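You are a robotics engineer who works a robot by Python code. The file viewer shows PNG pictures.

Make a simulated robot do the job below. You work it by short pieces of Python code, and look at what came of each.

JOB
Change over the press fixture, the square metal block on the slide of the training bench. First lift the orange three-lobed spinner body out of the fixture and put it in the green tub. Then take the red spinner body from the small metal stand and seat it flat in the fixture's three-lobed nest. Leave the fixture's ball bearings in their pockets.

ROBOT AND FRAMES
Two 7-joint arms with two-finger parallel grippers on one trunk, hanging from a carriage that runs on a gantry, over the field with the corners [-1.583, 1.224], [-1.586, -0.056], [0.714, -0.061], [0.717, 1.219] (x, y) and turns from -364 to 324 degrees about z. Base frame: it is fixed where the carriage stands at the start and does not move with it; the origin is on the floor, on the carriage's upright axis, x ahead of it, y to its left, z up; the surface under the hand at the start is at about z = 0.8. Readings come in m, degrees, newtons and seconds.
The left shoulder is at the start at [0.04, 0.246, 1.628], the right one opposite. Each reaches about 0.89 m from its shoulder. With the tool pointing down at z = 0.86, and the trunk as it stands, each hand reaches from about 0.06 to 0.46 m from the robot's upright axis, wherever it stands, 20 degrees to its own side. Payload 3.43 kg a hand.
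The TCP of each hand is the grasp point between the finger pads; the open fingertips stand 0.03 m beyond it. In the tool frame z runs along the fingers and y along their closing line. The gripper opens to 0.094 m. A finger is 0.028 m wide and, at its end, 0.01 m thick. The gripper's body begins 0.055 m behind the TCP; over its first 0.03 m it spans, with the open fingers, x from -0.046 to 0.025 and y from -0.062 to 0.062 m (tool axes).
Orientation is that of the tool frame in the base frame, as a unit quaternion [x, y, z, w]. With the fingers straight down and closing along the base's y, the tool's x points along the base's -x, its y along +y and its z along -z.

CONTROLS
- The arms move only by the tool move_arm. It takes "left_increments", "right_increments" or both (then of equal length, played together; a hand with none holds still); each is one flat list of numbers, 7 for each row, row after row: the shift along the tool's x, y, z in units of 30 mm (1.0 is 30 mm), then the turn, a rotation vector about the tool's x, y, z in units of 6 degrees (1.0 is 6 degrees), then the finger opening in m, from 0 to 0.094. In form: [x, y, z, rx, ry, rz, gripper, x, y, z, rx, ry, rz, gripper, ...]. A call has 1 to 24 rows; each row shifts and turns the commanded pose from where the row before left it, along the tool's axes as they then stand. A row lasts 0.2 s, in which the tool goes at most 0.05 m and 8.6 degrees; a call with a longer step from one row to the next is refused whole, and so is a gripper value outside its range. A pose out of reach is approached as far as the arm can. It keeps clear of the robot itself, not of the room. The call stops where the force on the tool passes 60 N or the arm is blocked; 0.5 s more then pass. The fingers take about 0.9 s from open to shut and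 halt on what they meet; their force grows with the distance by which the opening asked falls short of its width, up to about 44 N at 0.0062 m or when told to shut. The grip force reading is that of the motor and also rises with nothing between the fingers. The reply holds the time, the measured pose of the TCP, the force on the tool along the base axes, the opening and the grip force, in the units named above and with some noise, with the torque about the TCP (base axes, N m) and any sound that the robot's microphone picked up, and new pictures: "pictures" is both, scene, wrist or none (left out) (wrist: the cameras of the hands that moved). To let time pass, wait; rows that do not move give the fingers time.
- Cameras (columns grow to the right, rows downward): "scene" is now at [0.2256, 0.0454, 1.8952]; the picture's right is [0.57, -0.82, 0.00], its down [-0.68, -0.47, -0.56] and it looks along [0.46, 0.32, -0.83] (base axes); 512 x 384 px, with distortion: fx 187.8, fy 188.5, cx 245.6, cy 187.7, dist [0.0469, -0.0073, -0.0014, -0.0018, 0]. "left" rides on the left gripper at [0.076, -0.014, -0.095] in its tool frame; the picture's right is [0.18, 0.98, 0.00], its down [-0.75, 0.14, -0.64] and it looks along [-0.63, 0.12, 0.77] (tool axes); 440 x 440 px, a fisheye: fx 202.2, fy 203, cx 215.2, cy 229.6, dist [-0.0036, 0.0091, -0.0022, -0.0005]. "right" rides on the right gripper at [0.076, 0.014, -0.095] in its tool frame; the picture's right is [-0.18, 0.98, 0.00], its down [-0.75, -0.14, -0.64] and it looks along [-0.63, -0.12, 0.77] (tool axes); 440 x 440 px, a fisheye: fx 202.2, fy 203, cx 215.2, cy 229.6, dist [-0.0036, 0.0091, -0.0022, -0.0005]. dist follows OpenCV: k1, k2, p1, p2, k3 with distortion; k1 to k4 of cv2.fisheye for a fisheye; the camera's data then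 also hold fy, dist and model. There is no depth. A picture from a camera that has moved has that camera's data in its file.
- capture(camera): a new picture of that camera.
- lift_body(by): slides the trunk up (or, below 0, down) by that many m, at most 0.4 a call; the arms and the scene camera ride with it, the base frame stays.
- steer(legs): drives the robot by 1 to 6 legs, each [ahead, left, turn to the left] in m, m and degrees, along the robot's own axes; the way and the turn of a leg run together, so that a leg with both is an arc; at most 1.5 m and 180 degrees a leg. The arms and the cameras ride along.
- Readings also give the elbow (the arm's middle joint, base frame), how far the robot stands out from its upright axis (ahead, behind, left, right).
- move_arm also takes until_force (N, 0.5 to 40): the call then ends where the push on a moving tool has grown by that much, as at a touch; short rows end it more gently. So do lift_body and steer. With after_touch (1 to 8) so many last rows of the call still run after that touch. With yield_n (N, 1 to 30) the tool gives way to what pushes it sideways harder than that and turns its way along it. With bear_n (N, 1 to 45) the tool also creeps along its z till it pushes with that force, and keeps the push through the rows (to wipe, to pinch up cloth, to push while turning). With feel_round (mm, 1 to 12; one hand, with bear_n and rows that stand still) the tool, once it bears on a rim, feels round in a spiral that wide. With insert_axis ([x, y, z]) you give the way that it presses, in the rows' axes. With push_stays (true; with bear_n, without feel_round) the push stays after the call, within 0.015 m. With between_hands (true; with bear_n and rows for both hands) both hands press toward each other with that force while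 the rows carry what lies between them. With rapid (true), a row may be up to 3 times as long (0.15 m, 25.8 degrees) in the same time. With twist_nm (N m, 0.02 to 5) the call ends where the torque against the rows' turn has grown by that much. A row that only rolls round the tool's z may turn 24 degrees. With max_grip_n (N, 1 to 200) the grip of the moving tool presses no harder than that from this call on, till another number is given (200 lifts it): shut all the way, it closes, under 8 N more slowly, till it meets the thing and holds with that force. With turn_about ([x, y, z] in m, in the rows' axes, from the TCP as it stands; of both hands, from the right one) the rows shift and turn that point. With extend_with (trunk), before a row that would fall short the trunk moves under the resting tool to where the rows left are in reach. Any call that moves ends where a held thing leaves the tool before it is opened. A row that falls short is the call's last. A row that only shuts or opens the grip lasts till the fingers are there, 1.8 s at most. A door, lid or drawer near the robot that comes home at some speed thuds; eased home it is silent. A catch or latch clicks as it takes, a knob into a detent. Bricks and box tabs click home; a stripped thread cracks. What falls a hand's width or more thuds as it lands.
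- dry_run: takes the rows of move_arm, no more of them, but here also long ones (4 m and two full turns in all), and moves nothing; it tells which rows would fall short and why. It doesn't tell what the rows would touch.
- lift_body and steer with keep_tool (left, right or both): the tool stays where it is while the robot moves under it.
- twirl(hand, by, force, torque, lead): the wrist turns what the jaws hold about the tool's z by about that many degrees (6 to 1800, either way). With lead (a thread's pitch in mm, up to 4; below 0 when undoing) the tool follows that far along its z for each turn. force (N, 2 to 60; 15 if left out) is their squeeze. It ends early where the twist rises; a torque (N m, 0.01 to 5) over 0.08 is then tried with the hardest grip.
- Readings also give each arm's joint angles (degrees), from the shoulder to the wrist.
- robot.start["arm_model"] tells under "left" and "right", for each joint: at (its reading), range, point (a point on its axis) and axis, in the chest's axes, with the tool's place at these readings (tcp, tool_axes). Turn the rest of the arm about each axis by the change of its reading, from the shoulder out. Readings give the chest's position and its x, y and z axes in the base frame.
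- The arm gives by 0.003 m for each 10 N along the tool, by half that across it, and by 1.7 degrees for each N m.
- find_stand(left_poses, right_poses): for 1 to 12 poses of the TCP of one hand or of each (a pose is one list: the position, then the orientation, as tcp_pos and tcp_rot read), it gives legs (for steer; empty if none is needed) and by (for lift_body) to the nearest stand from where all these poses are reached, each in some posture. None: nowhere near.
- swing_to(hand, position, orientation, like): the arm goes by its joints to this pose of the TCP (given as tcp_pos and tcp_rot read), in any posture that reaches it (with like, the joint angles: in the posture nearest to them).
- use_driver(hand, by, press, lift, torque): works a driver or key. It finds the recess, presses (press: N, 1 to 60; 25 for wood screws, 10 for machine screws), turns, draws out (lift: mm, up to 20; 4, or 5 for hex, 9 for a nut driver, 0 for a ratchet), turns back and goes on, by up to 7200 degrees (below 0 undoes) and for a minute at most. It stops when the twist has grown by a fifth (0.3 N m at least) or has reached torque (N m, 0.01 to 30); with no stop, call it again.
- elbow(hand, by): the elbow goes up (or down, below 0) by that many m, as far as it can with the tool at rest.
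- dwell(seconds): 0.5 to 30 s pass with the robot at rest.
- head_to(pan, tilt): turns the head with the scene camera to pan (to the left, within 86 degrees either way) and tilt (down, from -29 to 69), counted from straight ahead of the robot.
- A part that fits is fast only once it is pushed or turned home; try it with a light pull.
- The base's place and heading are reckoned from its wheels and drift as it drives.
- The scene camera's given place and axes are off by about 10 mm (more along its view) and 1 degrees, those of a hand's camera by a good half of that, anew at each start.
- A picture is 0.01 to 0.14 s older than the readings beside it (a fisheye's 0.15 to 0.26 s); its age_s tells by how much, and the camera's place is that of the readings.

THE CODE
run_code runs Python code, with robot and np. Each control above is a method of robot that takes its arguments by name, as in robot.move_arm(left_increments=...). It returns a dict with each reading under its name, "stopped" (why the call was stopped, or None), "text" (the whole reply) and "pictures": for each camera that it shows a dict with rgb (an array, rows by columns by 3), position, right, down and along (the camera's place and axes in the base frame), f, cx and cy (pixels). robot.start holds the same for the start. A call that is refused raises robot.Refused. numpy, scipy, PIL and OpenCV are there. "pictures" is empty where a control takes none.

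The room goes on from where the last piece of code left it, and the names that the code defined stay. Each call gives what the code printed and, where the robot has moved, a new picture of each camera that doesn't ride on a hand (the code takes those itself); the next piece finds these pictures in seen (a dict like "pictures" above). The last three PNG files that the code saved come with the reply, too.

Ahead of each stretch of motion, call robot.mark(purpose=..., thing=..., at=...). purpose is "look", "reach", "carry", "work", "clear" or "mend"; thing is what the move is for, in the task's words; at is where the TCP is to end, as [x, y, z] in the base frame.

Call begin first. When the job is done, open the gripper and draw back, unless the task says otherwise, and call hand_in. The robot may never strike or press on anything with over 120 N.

Request:
begin()

```text
The code runs in /workdir/runs/start0.
time_s: 0.0
left_tcp_pos: [0.5468, 0.3592, 1.1588]
left_tcp_rot: [0.0, 1.0, 0.001, 0.0]
left_ft_force: [0.0, -0.6, 0.6]
left_wrist_torque: [-0.01, -0.02, 0.01]
left_gripper_width: 0.094
left_grip_force: 0.0
left_joint angles: [21.9, 4.7, 11.7, 76.0, -0.1, -98.3, -12.5]
left_elbow: [0.1941, 0.2809, 1.328]
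right_tcp_pos: [0.6281, -0.132, 1.2511]
right_tcp_rot: [0.0, 1.0, 0.0, -0.001]
right_ft_force: [-0.1, -0.4, 0.1]
right_wrist_torque: [0.02, 0.01, -0.05]
right_gripper_width: 0.094
right_grip_force: 0.1
right_joint angles: [39.3, -7.0, -9.2, 63.7, 2.0, -103.5, 9.6]
right_elbow: [0.2741, -0.1996, 1.3883]
trunk travel left (down, up): [-0.781, 0.0]
robot x, y, heading: [0.0004, -0.0014, -0.2]
stands out: [0.674, 0.094, 0.421, 0.31]
chest position: [-0.0004, -0.0, 1.627]
chest axes: [[1.0, 0.0, 0.0], [0.0, 1.0, 0.0], [0.0, 0.0, 1.0]]
head pan, tilt: [34.7, 55.8]
at 0 s; pictures: scene
```

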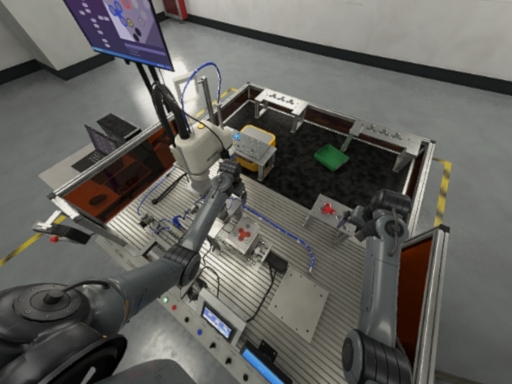

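```python
from PIL import Image
import cv2, json
print(robot.start.keys())
print(robot.start['arm_model'])
P={}
for c in ['scene','left','right']:
    r=robot.capture(camera=c)
    P[c]=r['pictures'][c]
    print(c,{k:v for k,v in P[c].items() if k!='rgb'})
def save(p,name,box=None,s=2):
    im=Image.fromarray(p['rgb'] if isinstance(p,dict) else p)
    if box: im=im.crop(box)
    im=im.resize((int(im.width*s),int(im.height*s)),Image.BICUBIC)
    im.save(name)
save(P['scene'],'s.png',(180,110,400,300),5)
save(P['left'],'l.png')
save(P['right'],'r.png')
```

```text
dict_keys(['stopped', 'text', 'time_s', 'left_tcp_pos', 'left_tcp_rot', 'left_ft_force', 'left_wrist_torque', 'left_gripper_width', 'left_grip_force', 'left_joint angles', 'left_elbow', 'right_tcp_pos', 'right_tcp_rot', 'right_ft_force', 'right_wrist_torque', 'right_gripper_width', 'right_grip_force', 'right_joint angles', 'right_elbow', 'trunk travel left (down, up)', 'robot x, y, heading', 'stands out', 'chest position', 'chest axes', 'head pan, tilt', 'pictures', 'arm_model'])
{'left': {'at': [21.89, 4.75, 11.69, 75.95, -0.14, -98.33, -12.47], 'range': [[-66.0, 170.0], [-23.0, 147.0], [-147.0, 147.0], [2.0, 144.0], [-84.0, 84.0], [-115.0, 115.0], [-172.0, 172.0]], 'point': [[0.04, 0.1732, 0.0], [0.04, 0.2462, 0.0], [0.0778, 0.2546, -0.094], [0.1941, 0.2805, -0.3014], [0.4718, 0.3426, -0.2913], [0.5473, 0.3593, -0.28], [0.5473, 0.3593, -0.335]], 'axis': [[0.0, -1.0, 0.0], [0.9279, 0.0, 0.3728], [-0.3715, -0.0828, 0.9247], [0.2182, -0.9759, 0.0003], [-0.1414, -0.0313, 0.9895], [0.2159, -0.9764, 0.0], [0.0, 0.0, 1.0]], 'slides': [False, False, False, False, False, False, False], 'tcp': [0.5473, 0.3593, -0.47], 'tool_axes': [[-1.0, 0.0001, 0.0], [0.0001, 1.0, 0.0], [0.0, 0.0, -1.0]]}, 'right': {'at': [39.28, -7.0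, -9.21, 63.71, 2.03, -103.52, 9.57], 'range': [[-66.0, 170.0], [-23.0, 147.0], [-147.0, 147.0], [2.0, 144.0], [-84.0, 84.0], [-115.0, 115.0], [-172.0, 172.0]], 'point': [[0.04, -0.1732, 0.0], [0.04, -0.2462, 0.0], [0.1039, -0.2338, -0.0781], [0.2764, -0.1999, -0.2403], [0.5532, -0.1431, -0.2045], [0.6281, -0.1305, -0.1863], [0.6281, -0.1305, -0.2413]], 'axis': [[0.0, -1.0, 0.0], [-0.774, 0.0, -0.6331], [0.6284, 0.1218, -0.7683], [0.2, -0.9798, 0.0083], [0.2305, 0.0389, -0.9723], [0.1662, -0.9861, 0.0], [0.0001, 0.0, -1.0]], 'slides': [False, False, False, False, False, False, False], 'tcp': [0.6281, -0.1305, -0.3763], 'tool_axes': [[-1.0, 0.0, -0.0001], [0.0, 1.0, 0.0], [0.0001, 0.0, -1.0]]}}
scene {'position': array([0.2256, 0.0454, 1.8952]), 'right': array([ 0.5694, -0.822 ,  0.    ]), 'down': array([-0.6795, -0.4707, -0.5627]), 'along': array([ 0.4626,  0.3204, -0.8266]), 'f': 187.8, 'cx': 245.6, 'cy': 187.7, 'fy': 188.5, 'dist': array([ 0.0469, -0.0073, -0.0014, -0.0018,  0.    ]), 'model': 'radial', 'age_s': 0.104}
left {'position': array([0.4698, 0.3456, 1.253 ]), 'right': array([-1.823e-01,  9.832e-01, -3.000e-04]), 'down': array([0.7538, 0.1399, 0.642 ]), 'along': array([ 0.6314,  0.1169, -0.7667]), 'f': 202.2, 'cx': 215.2, 'cy': 229.6, 'fy': 203.0, 'dist': array([-0.0036,  0.0091, -0.0022, -0.0005]), 'model': 'fisheye', 'age_s': 0.223}
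right {'position': array([ 0.5518, -0.118 ,  1.347 ]), 'right': array([ 0.1837,  0.983 , -0.0018]), 'down': array([ 0.7545, -0.1399,  0.6412]), 'along': array([ 0.6301, -0.1192, -0.7674]), 'f': 202.2, 'cx': 215.2, 'cy': 229.6, 'fy': 203.0, 'dist': array([-0.0036,  0.0091, -0.0022, -0.0005]), 'model': 'fisheye', 'age_s': 0.234}
at 0 s; pictures: s.png, l.png, r.png
```

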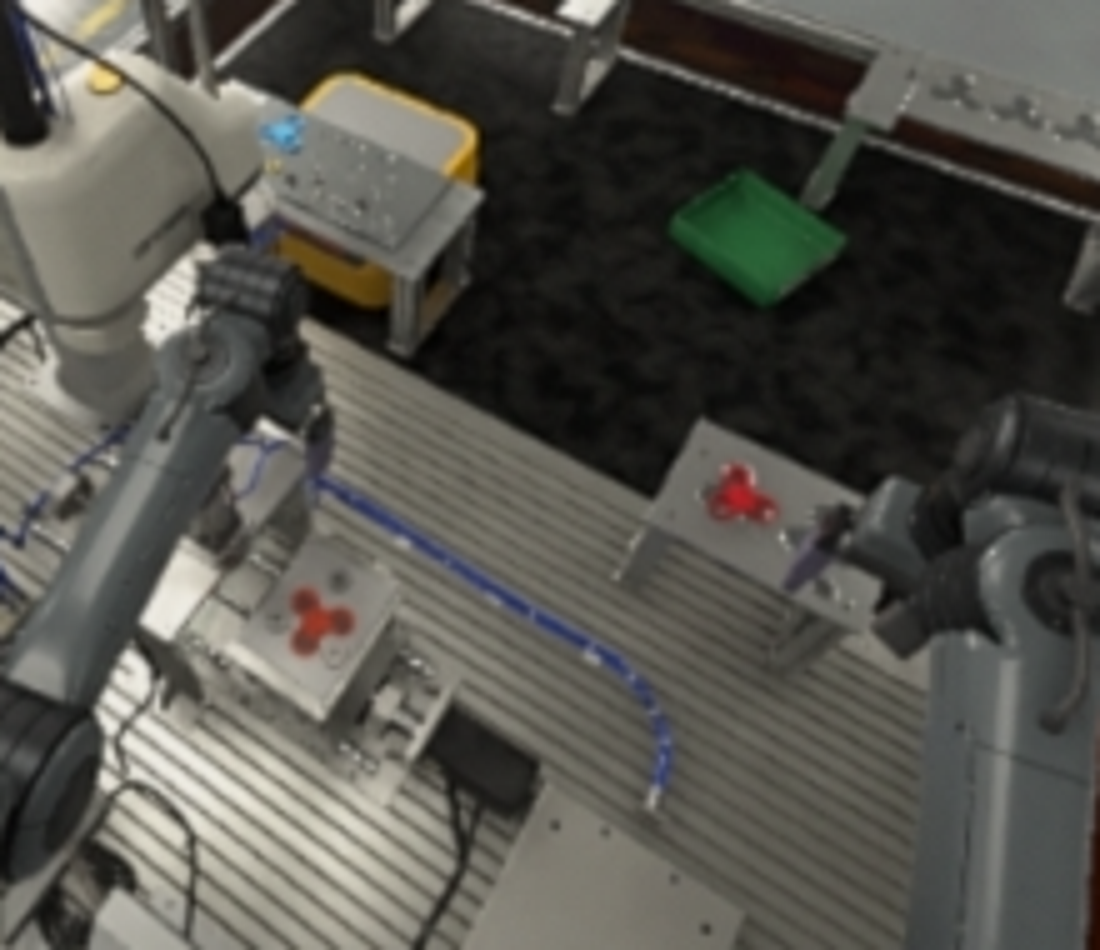

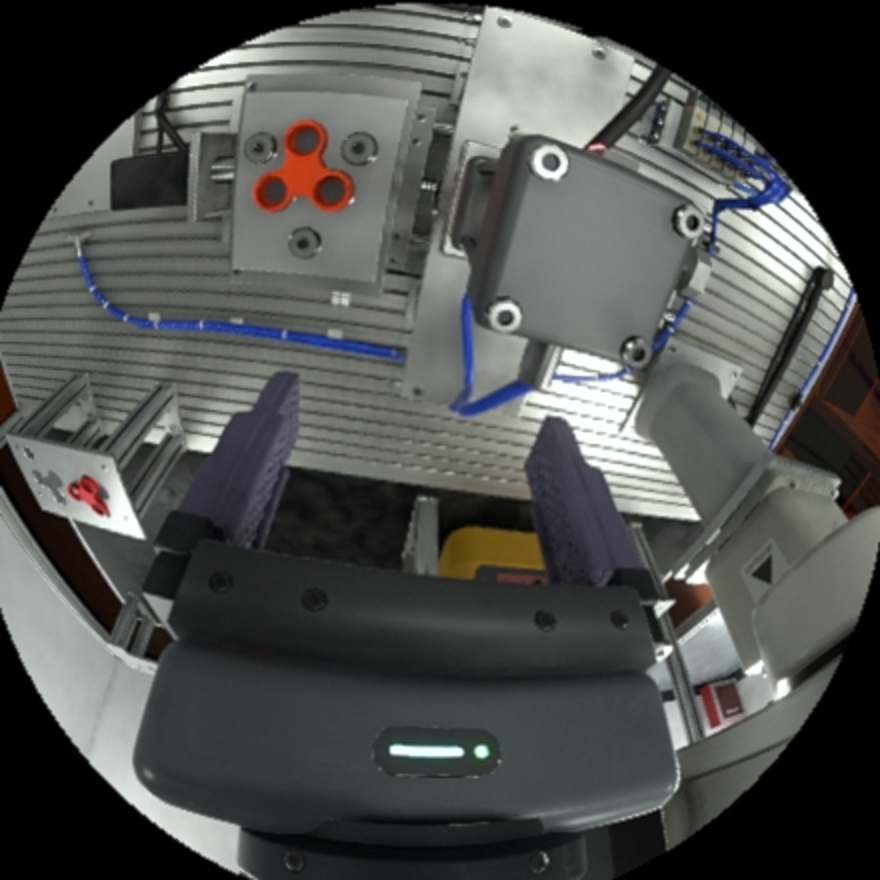

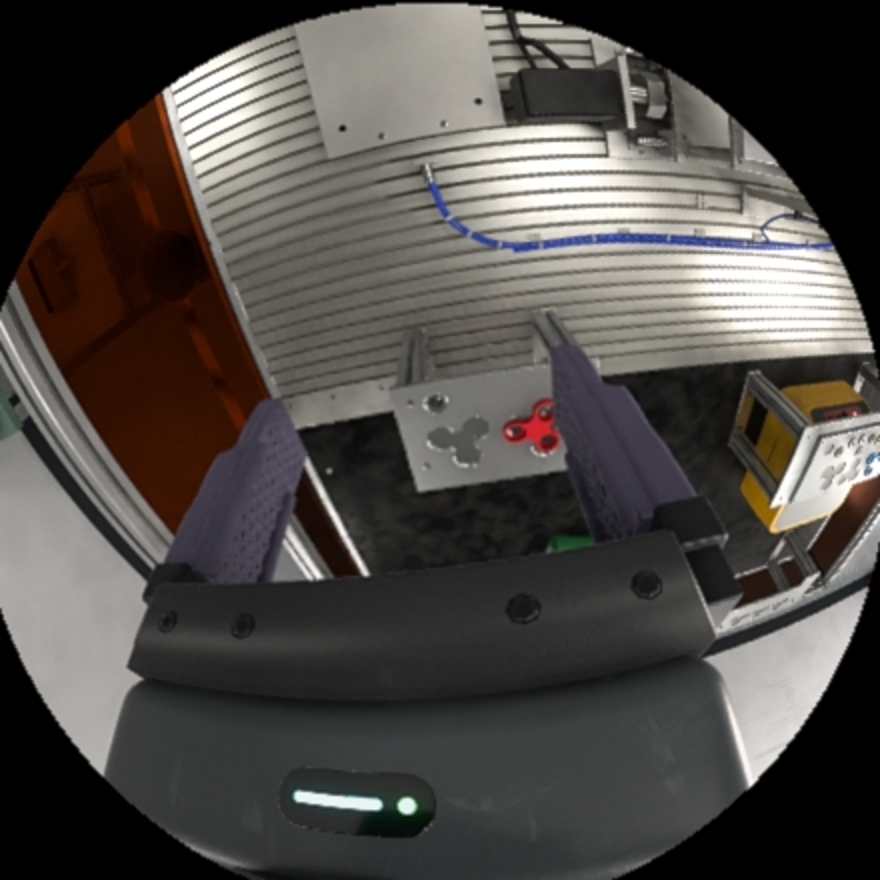

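```python
from scipy.spatial.transform import Rotation as Rot
from scipy.optimize import least_squares
def cap(c,n=6):
    ims=[]
    for i in range(n):
        p=robot.capture(camera=c)['pictures'][c]; ims.append(p['rgb'].astype(float))
    p=dict(p); p['rgb']=np.clip(np.mean(ims,0)+.5,0,255).astype(np.uint8); return p
def K(p): return np.array([[p['f'],0,p['cx']],[0,p['fy'],p['cy']],[0,0,1.]])
def Rc(p): return np.array([p['right'],p['down'],p['along']],float).T
def ray(p,uv):
    uv=np.array(uv,float).reshape(-1,1,2)
    if p['model']=='fisheye':
        x=(uv[:,0,0]-p['cx'])/p['f']; y=(uv[:,0,1]-p['cy'])/p['fy']
        td=np.hypot(x,y); t=td.copy(); k=p['dist']
        for _ in range(20):
            t=td/(1+k[0]*t**2+k[1]*t**4+k[2]*t**6+k[3]*t**8)
        d=np.c_[x/td*np.sin(t),y/td*np.sin(t),np.cos(t)]
    else:
        n=cv2.undistortPoints(uv,K(p),np.array(p['dist'],float))[:,0]
        d=np.c_[n,np.ones(len(n))]; d/=np.linalg.norm(d,axis=1)[:,None]
    return d@Rc(p).T
def proj(p,X):
    X=np.array(X,float).reshape(-1,3); c=(X-p['position'])@Rc(p)
    if p['model']=='fisheye':
        r=np.hypot(c[:,0],c[:,1]); t=np.arctan2(r,c[:,2]); k=p['dist']
        td=t*(1+k[0]*t**2+k[1]*t**4+k[2]*t**6+k[3]*t**8)
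        return np.c_[p['cx']+p['f']*td*c[:,0]/r,p['cy']+p['fy']*td*c[:,1]/r]
    return cv2.projectPoints(c,np.zeros(3),np.zeros(3),K(p),np.array(p['dist'],float))[0][:,0]
def onz(p,uv,z):
    d=ray(p,uv); return p['position']+d*((z-p['position'][2])/d[:,2])[:,None]
def tri(obs):
    A=np.zeros((3,3)); b=np.zeros(3)
    for p,uv in obs:
        d=ray(p,uv)[0]; M=np.eye(3)-np.outer(d,d); A+=M; b+=M@p['position']
    X=np.linalg.solve(A,b)
    return X,[np.round(proj(p,X)[0]-uv,1) for p,uv in obs]
np.set_printoptions(precision=4,suppress=True)
P0={c:cap(c) for c in ['scene','left','right']}
save(P0['left'],'l.png',(100,25,230,155),8)
save(P0['right'],'r.png',(185,150,315,260),8)
save(P0['scene'],'s.png',(210,190,290,280),12)
```

```text
at 0 s; pictures: l.png, r.png, s.png
```

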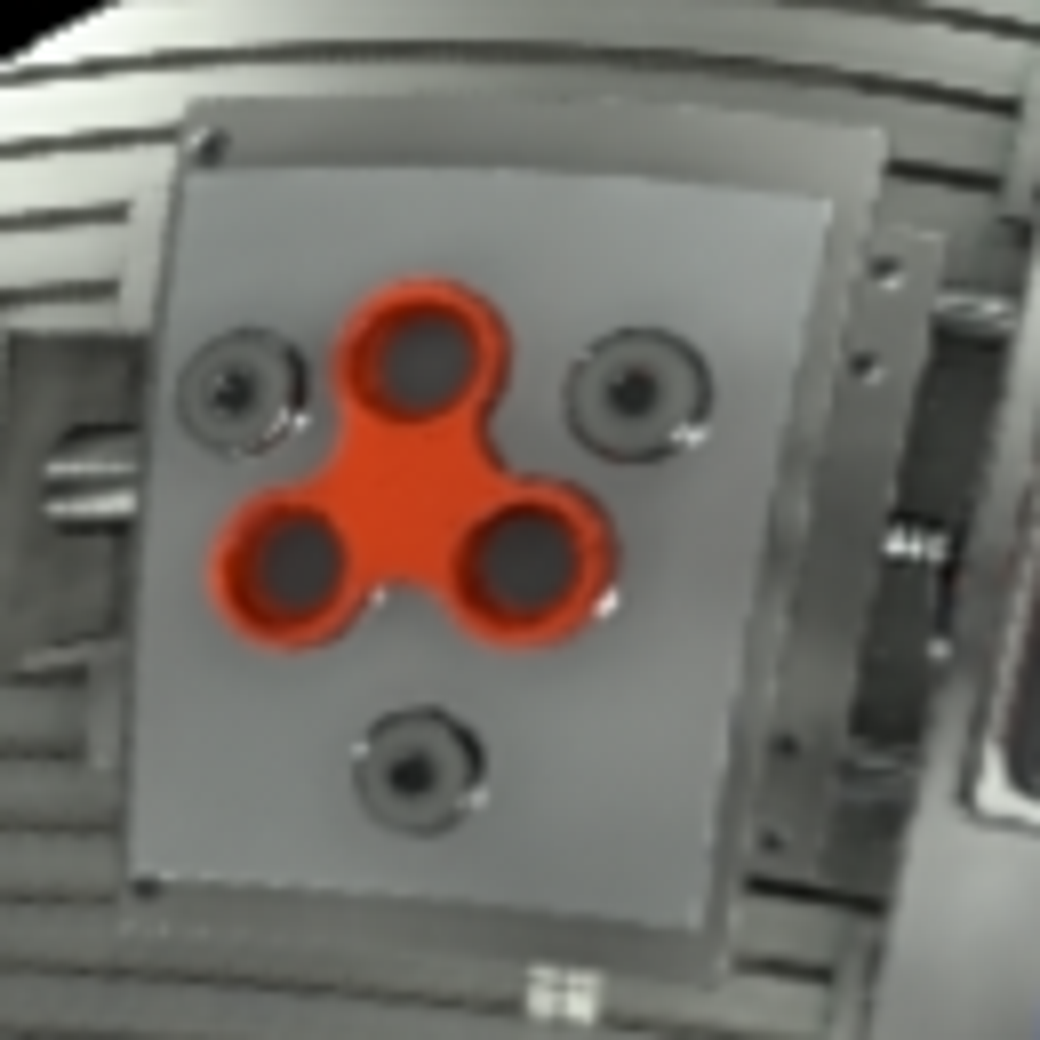

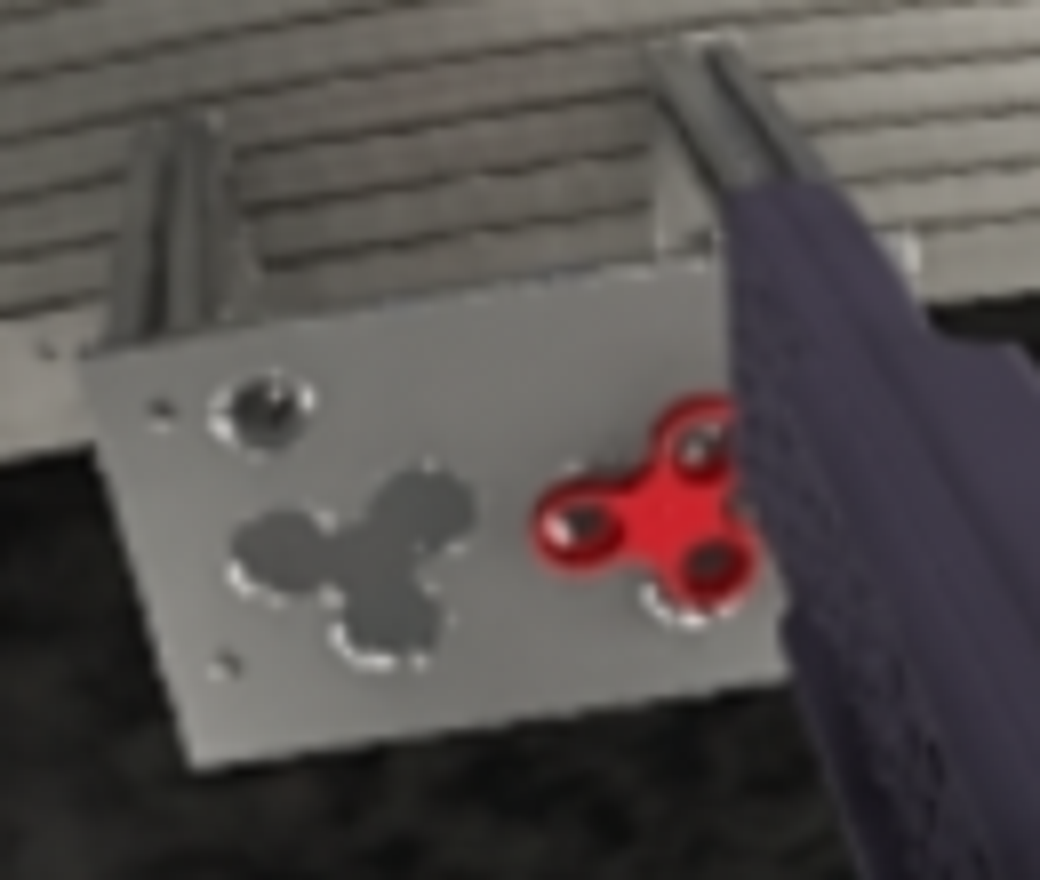

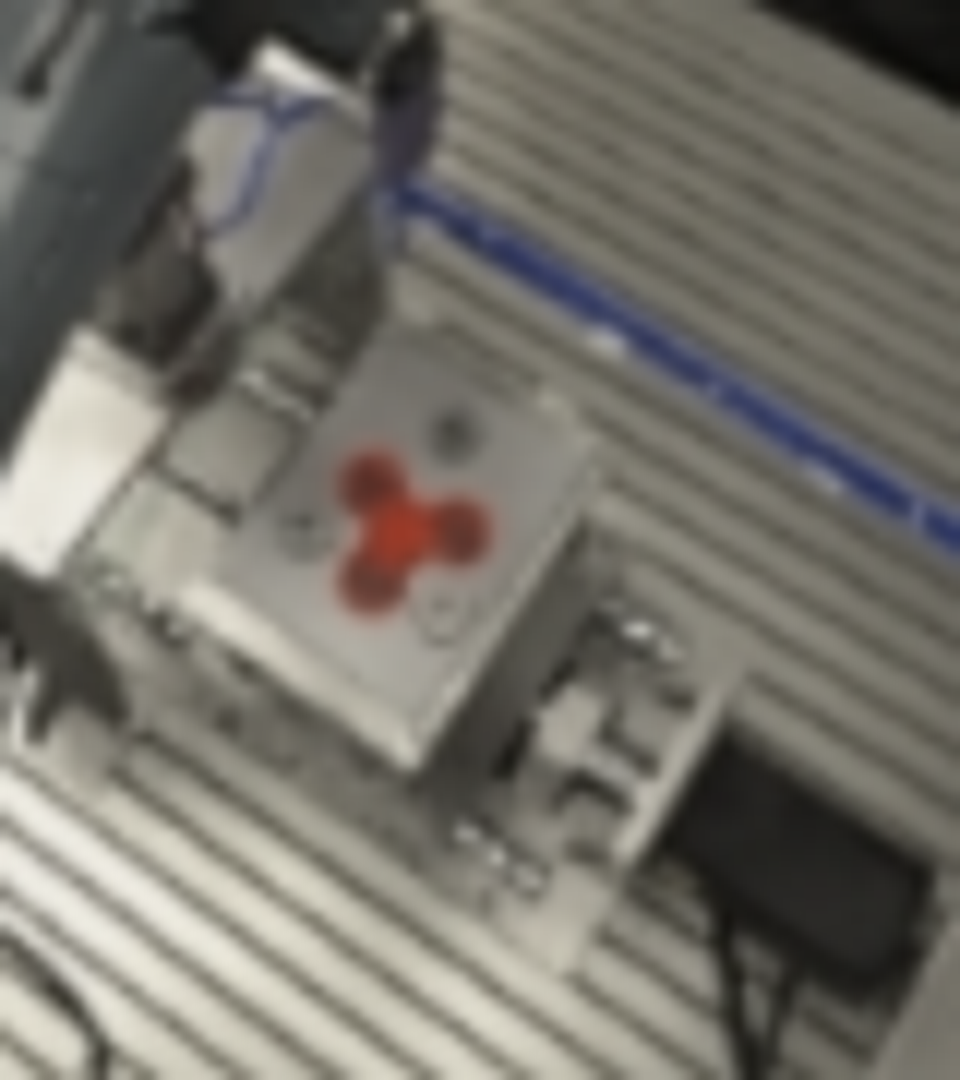

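```python
def uvc(x,y,box,s): return np.array([box[0]+(x+.5)/s-.5, box[1]+(y+.5)/s-.5])
L,Rr,S=P0['left'],P0['right'],P0['scene']
bl=(100,25);br=(185,150);bs=(210,190);bs5=(180,110)
print('orange c',tri([(L,uvc(412,495,bl,8)),(S,uvc(400,535,bs,12))]))
print('lobe near',tri([(L,uvc(422,360,bl,8)),(S,uvc(372,581,bs,12))]))
print('lobe -y',tri([(L,uvc(290,570,bl,8)),(S,uvc(457,535,bs,12))]))
print('lobe +y',tri([(L,uvc(525,565,bl,8)),(S,uvc(372,485,bs,12))]))
print('bear far',tri([(L,uvc(415,772,bl,8)),(S,uvc(455,433,bs,12))]))
print('red',tri([(Rr,uvc(665,515,br,8)),(S,uvc(740,494,bs5,5))]))
print('red3',tri([(Rr,uvc(665,515,br,8)),(S,uvc(740,494,bs5,5)),(L,np.array([44,247.]))]))
print('hose end',tri([(Rr,np.array([213.5,83.5])),(S,uvc(652,805,bs5,5)),(L,np.array([38.5,118.]))]))
for z in (0.8,0.83,0.85):
    print(z,onz(S,[uvc(*q,bs5,5) for q in [(668,222),(742,170),(848,238),(768,298),(757,238)]],z))
save(L,'l.png',(0,170,110,290),8)
save(L,'l2.png',(190,0,400,230),5)
save(S,'s.png',(120,40,440,330),4)
```

```text
orange c (array([0.4876, 0.2566, 0.9775]), [array([-5.4,  7.6]), array([-2.2,  1.2])])
lobe near (array([0.4642, 0.2555, 0.9808]), [array([-6.5,  7.6]), array([-2.4,  1.1])])
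lobe -y (array([0.5017, 0.2363, 0.9748]), [array([-4.4,  7.7]), array([-2. ,  1.4])])
lobe +y (array([0.498 , 0.2781, 0.9807]), [array([-5.4,  7.4]), array([-2.1,  1.2])])
bear far (array([0.5386, 0.2621, 0.9721]), [array([-3.7,  8.2]), array([-1.9,  1.6])])
red (array([ 0.875 , -0.0442,  0.9531]), [array([0.2, 8. ]), array([-2.2,  2.9])])
red3 (array([ 0.8515, -0.0473,  0.9774]), [array([0.8, 6.8]), array([-1.7,  4.4]), array([1.1, 3.5])])
hose end (array([ 0.5539, -0.1146,  0.8284]), [array([3.7, 5.3]), array([-2.9,  4.9]), array([-3.8,  5.6])])
0.8 [[ 1.4115  0.2107  0.8   ]
 [ 1.5896  0.1584  0.8   ]
 [ 1.5353 -0.033   0.8   ]
 [ 1.3492  0.025   0.8   ]
 [ 1.457   0.0826  0.8   ]]
0.83 [[ 1.379   0.2062  0.83  ]
 [ 1.5522  0.1553  0.83  ]
 [ 1.4994 -0.0309  0.83  ]
 [ 1.3184  0.0256  0.83  ]
 [ 1.4232  0.0815  0.83  ]]
0.85 [[ 1.3573  0.2032  0.85  ]
 [ 1.5273  0.1532  0.85  ]
 [ 1.4755 -0.0295  0.85  ]
 [ 1.2979  0.0259  0.85  ]
 [ 1.4007  0.0809  0.85  ]]
at 0 s; pictures: l.png, l2.png, s.png
```

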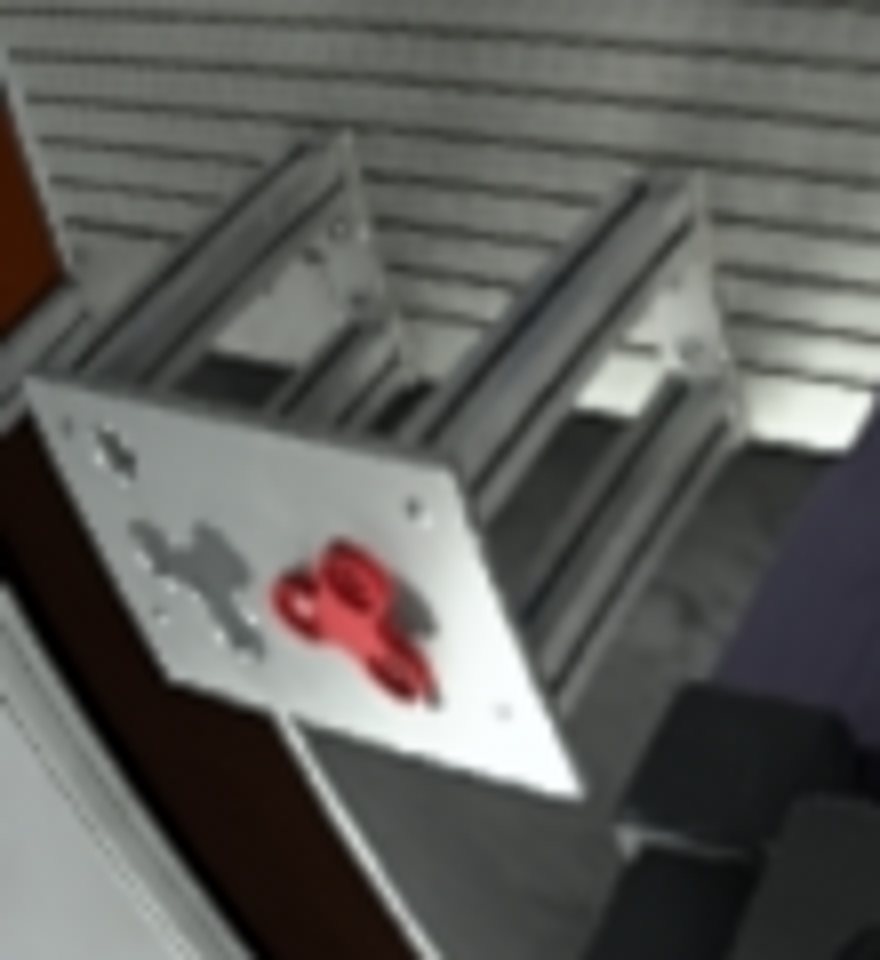

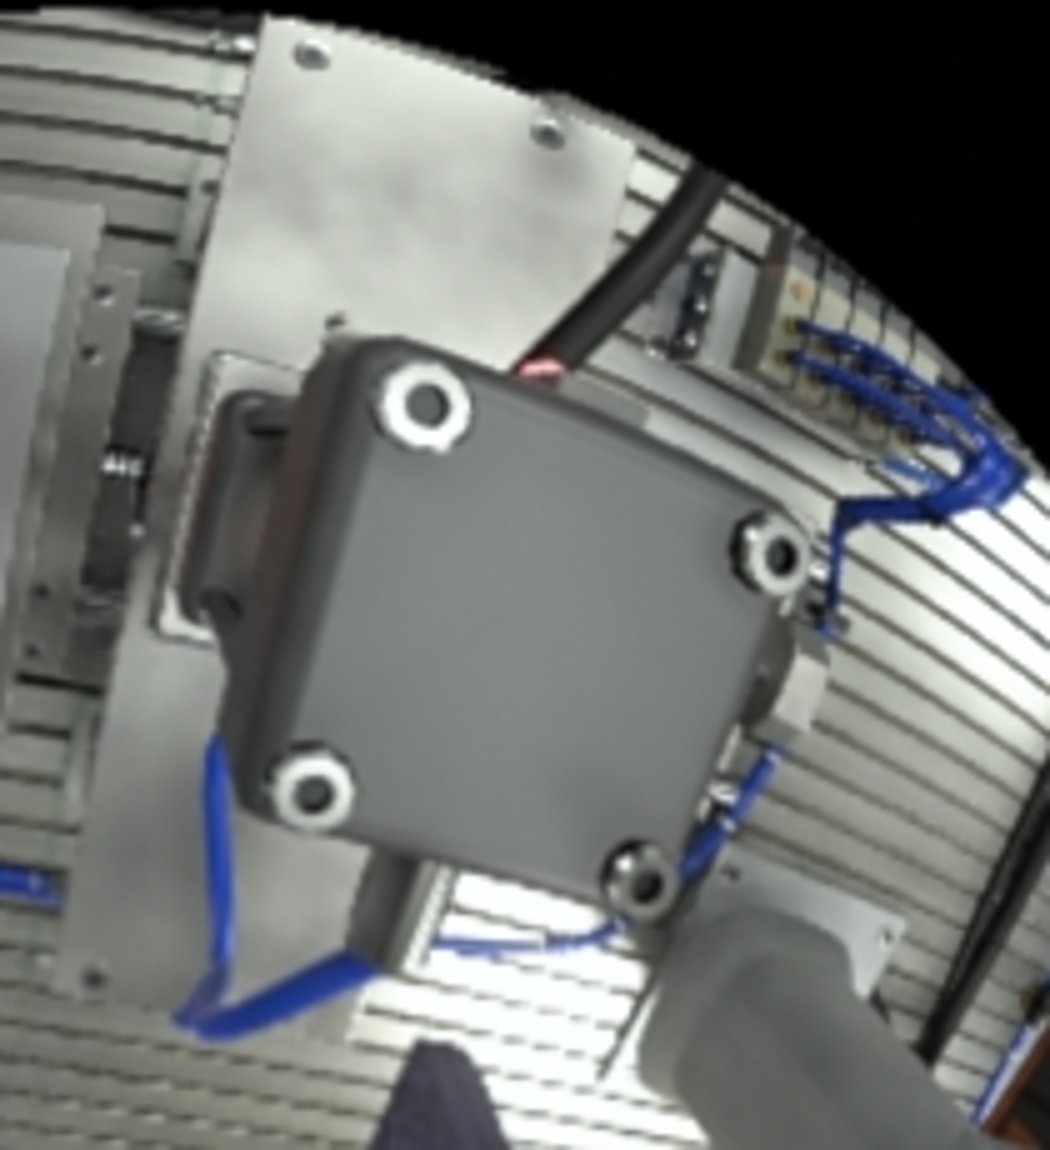

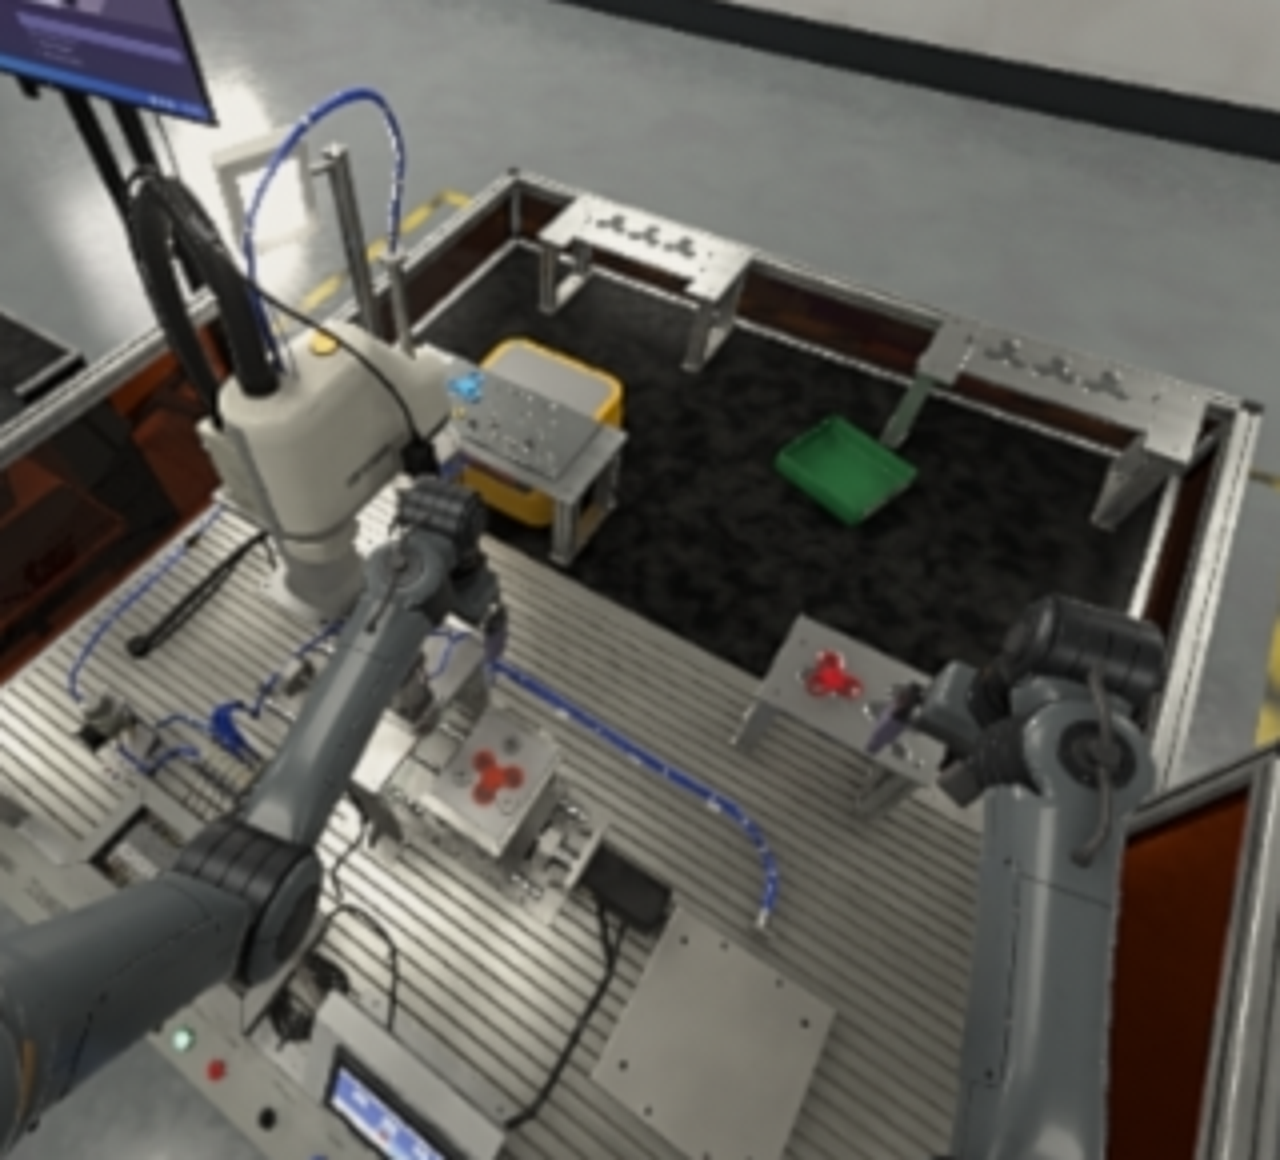

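```python
from PIL import ImageDraw
def topview(p,c,z,half,n=900,grid=0.01,name=None,marks=None):
    # up=+x, left=+y
    t=(np.arange(n)+.5)/n*2*half-half
    X=c[0]-t[:,None]+0*t[None,:]; Y=c[1]-t[None,:]+0*t[:,None]
    uv=proj(p,np.c_[X.ravel(),Y.ravel(),np.full(n*n,z)]).reshape(n,n,2).astype(np.float32)
    a=cv2.remap(p['rgb'],uv[...,0],uv[...,1],cv2.INTER_CUBIC)
    im=Image.fromarray(a); d=ImageDraw.Draw(im)
    px=lambda x,y:((c[1]-y+half)/2/half*n,(c[0]-x+half)/2/half*n)
    if grid:
        xs=np.arange(np.ceil((c[0]-half)/grid),(c[0]+half)/grid)*grid; ys=np.arange(np.ceil((c[1]-half)/grid),(c[1]+half)/grid)*grid
        for x in xs:
            d.text((2,px(x,0)[1]-5),'%.3f'%x,fill=(255,255,0))
            for y in ys:
                u,v=px(x,y); d.ellipse((u-1,v-1,u+1,v+1),fill=(0,255,255))
        for y in ys: d.text((px(0,y)[0]-12,2),'%.3f'%y,fill=(255,255,0))
    if marks is not None:
        for m in marks:
            u,v=px(m[0],m[1]); d.ellipse((u-1.5,v-1.5,u+1.5,v+1.5),fill=(0,255,0))
    if name: im.save(name)
    return a
topview(L,(0.49,0.27),0.96,0.12,grid=0.02,name='a.png')
topview(Rr,(0.85,-0.07),0.96,0.12,grid=0.02,name='b.png')
topview(S,(0.95,0.25),0.8,0.9,grid=0.1,name='c.png')
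def Ryaw(y): return Rot.from_euler('z',y,degrees=True)*Rot.from_quat([0,1,0,0])
def pose(p,y): return list(map(float,p))+list(map(float,Ryaw(y).as_quat()))
for nm,ps in [('fix',[pose((0.49,0.25,0.97),90)]),('tub',[pose((1.42,0.08,0.84),60)]),('tub2',[pose((1.38,0.08,0.84),60)]),('red',[pose((0.86,-0.05,0.98),60)])]:
    print(nm,robot.find_stand(left_poses=ps)['text'])
```

```text
fix legs: []
by: -0.2
tub legs: [[0.7144, 0.0001, 0.0], [0.0, 0.0, -60.0]]
by: -0.3
tub2 legs: [[0.7144, 0.0001, 0.0], [0.0, 0.0, -30.0]]
by: -0.4
red legs: [[0.3772, -0.0575, 0.0]]
by: -0.2
at 0 s; pictures: scene, a.png, b.png, c.png
```

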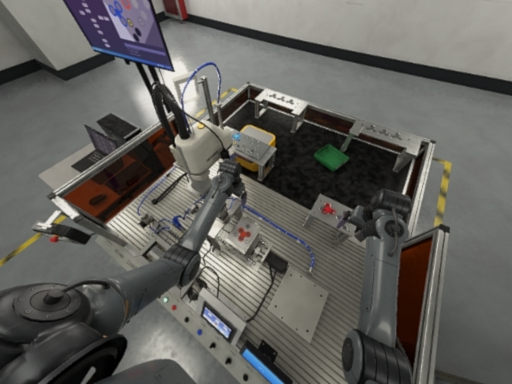

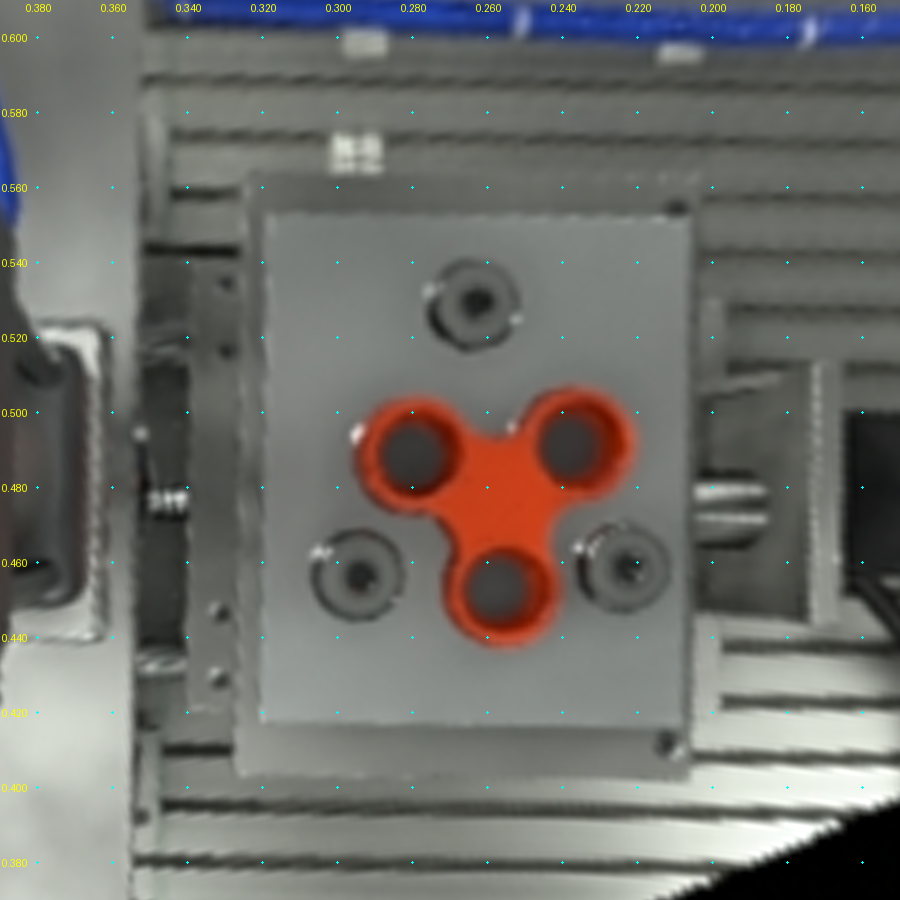

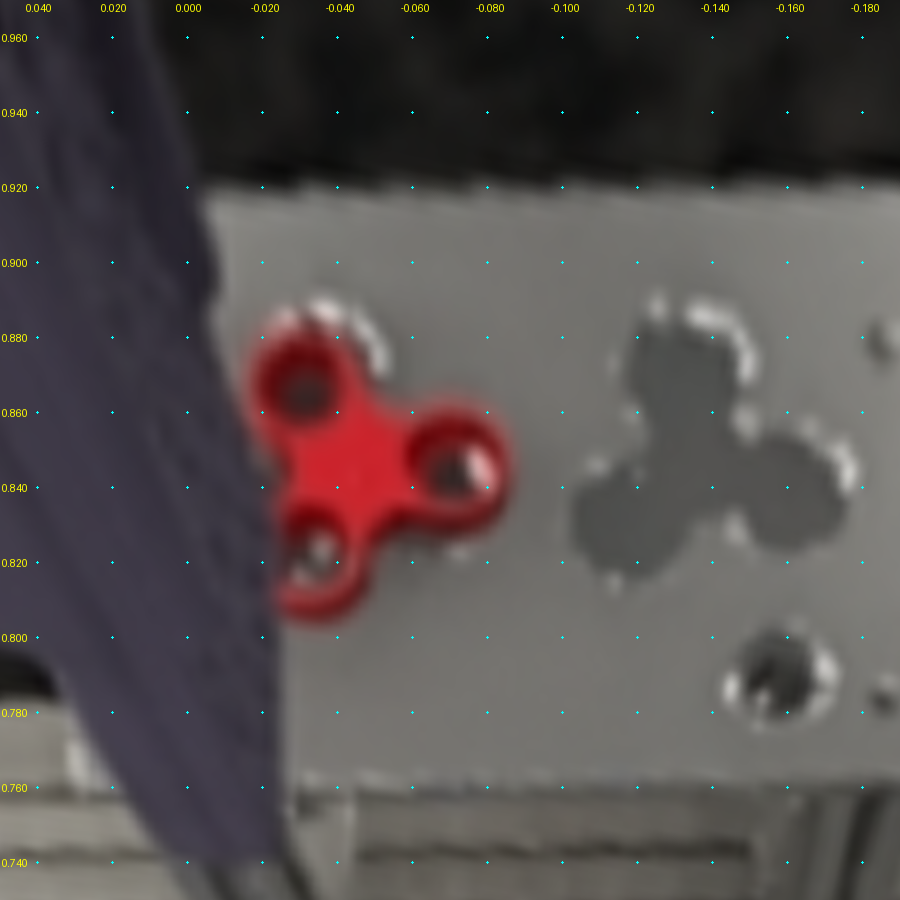

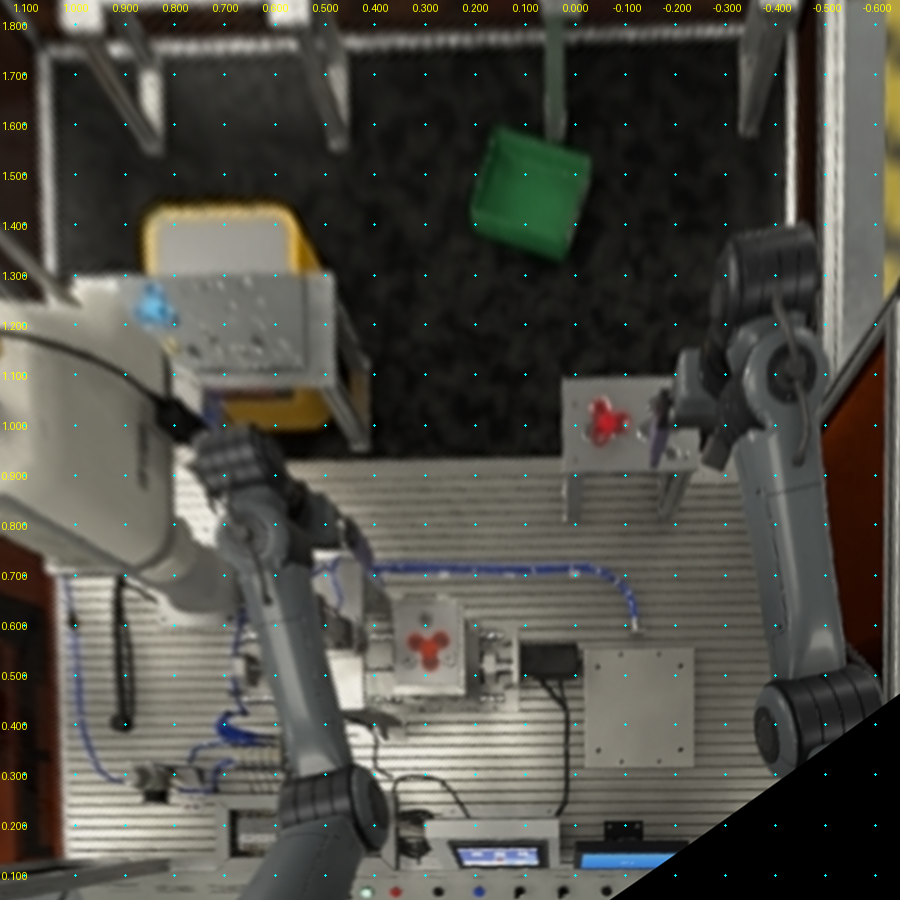

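```python
topview(L,(0.7,0.15),0.8,0.45,grid=0.05,name='a.png')
topview(Rr,(0.7,0.15),0.8,0.45,grid=0.05,name='b.png')
topview(S,(0.7,0.15),0.8,0.45,grid=0.05,name='c.png');
```

```text
at 0 s; pictures: a.png, b.png, c.png
```

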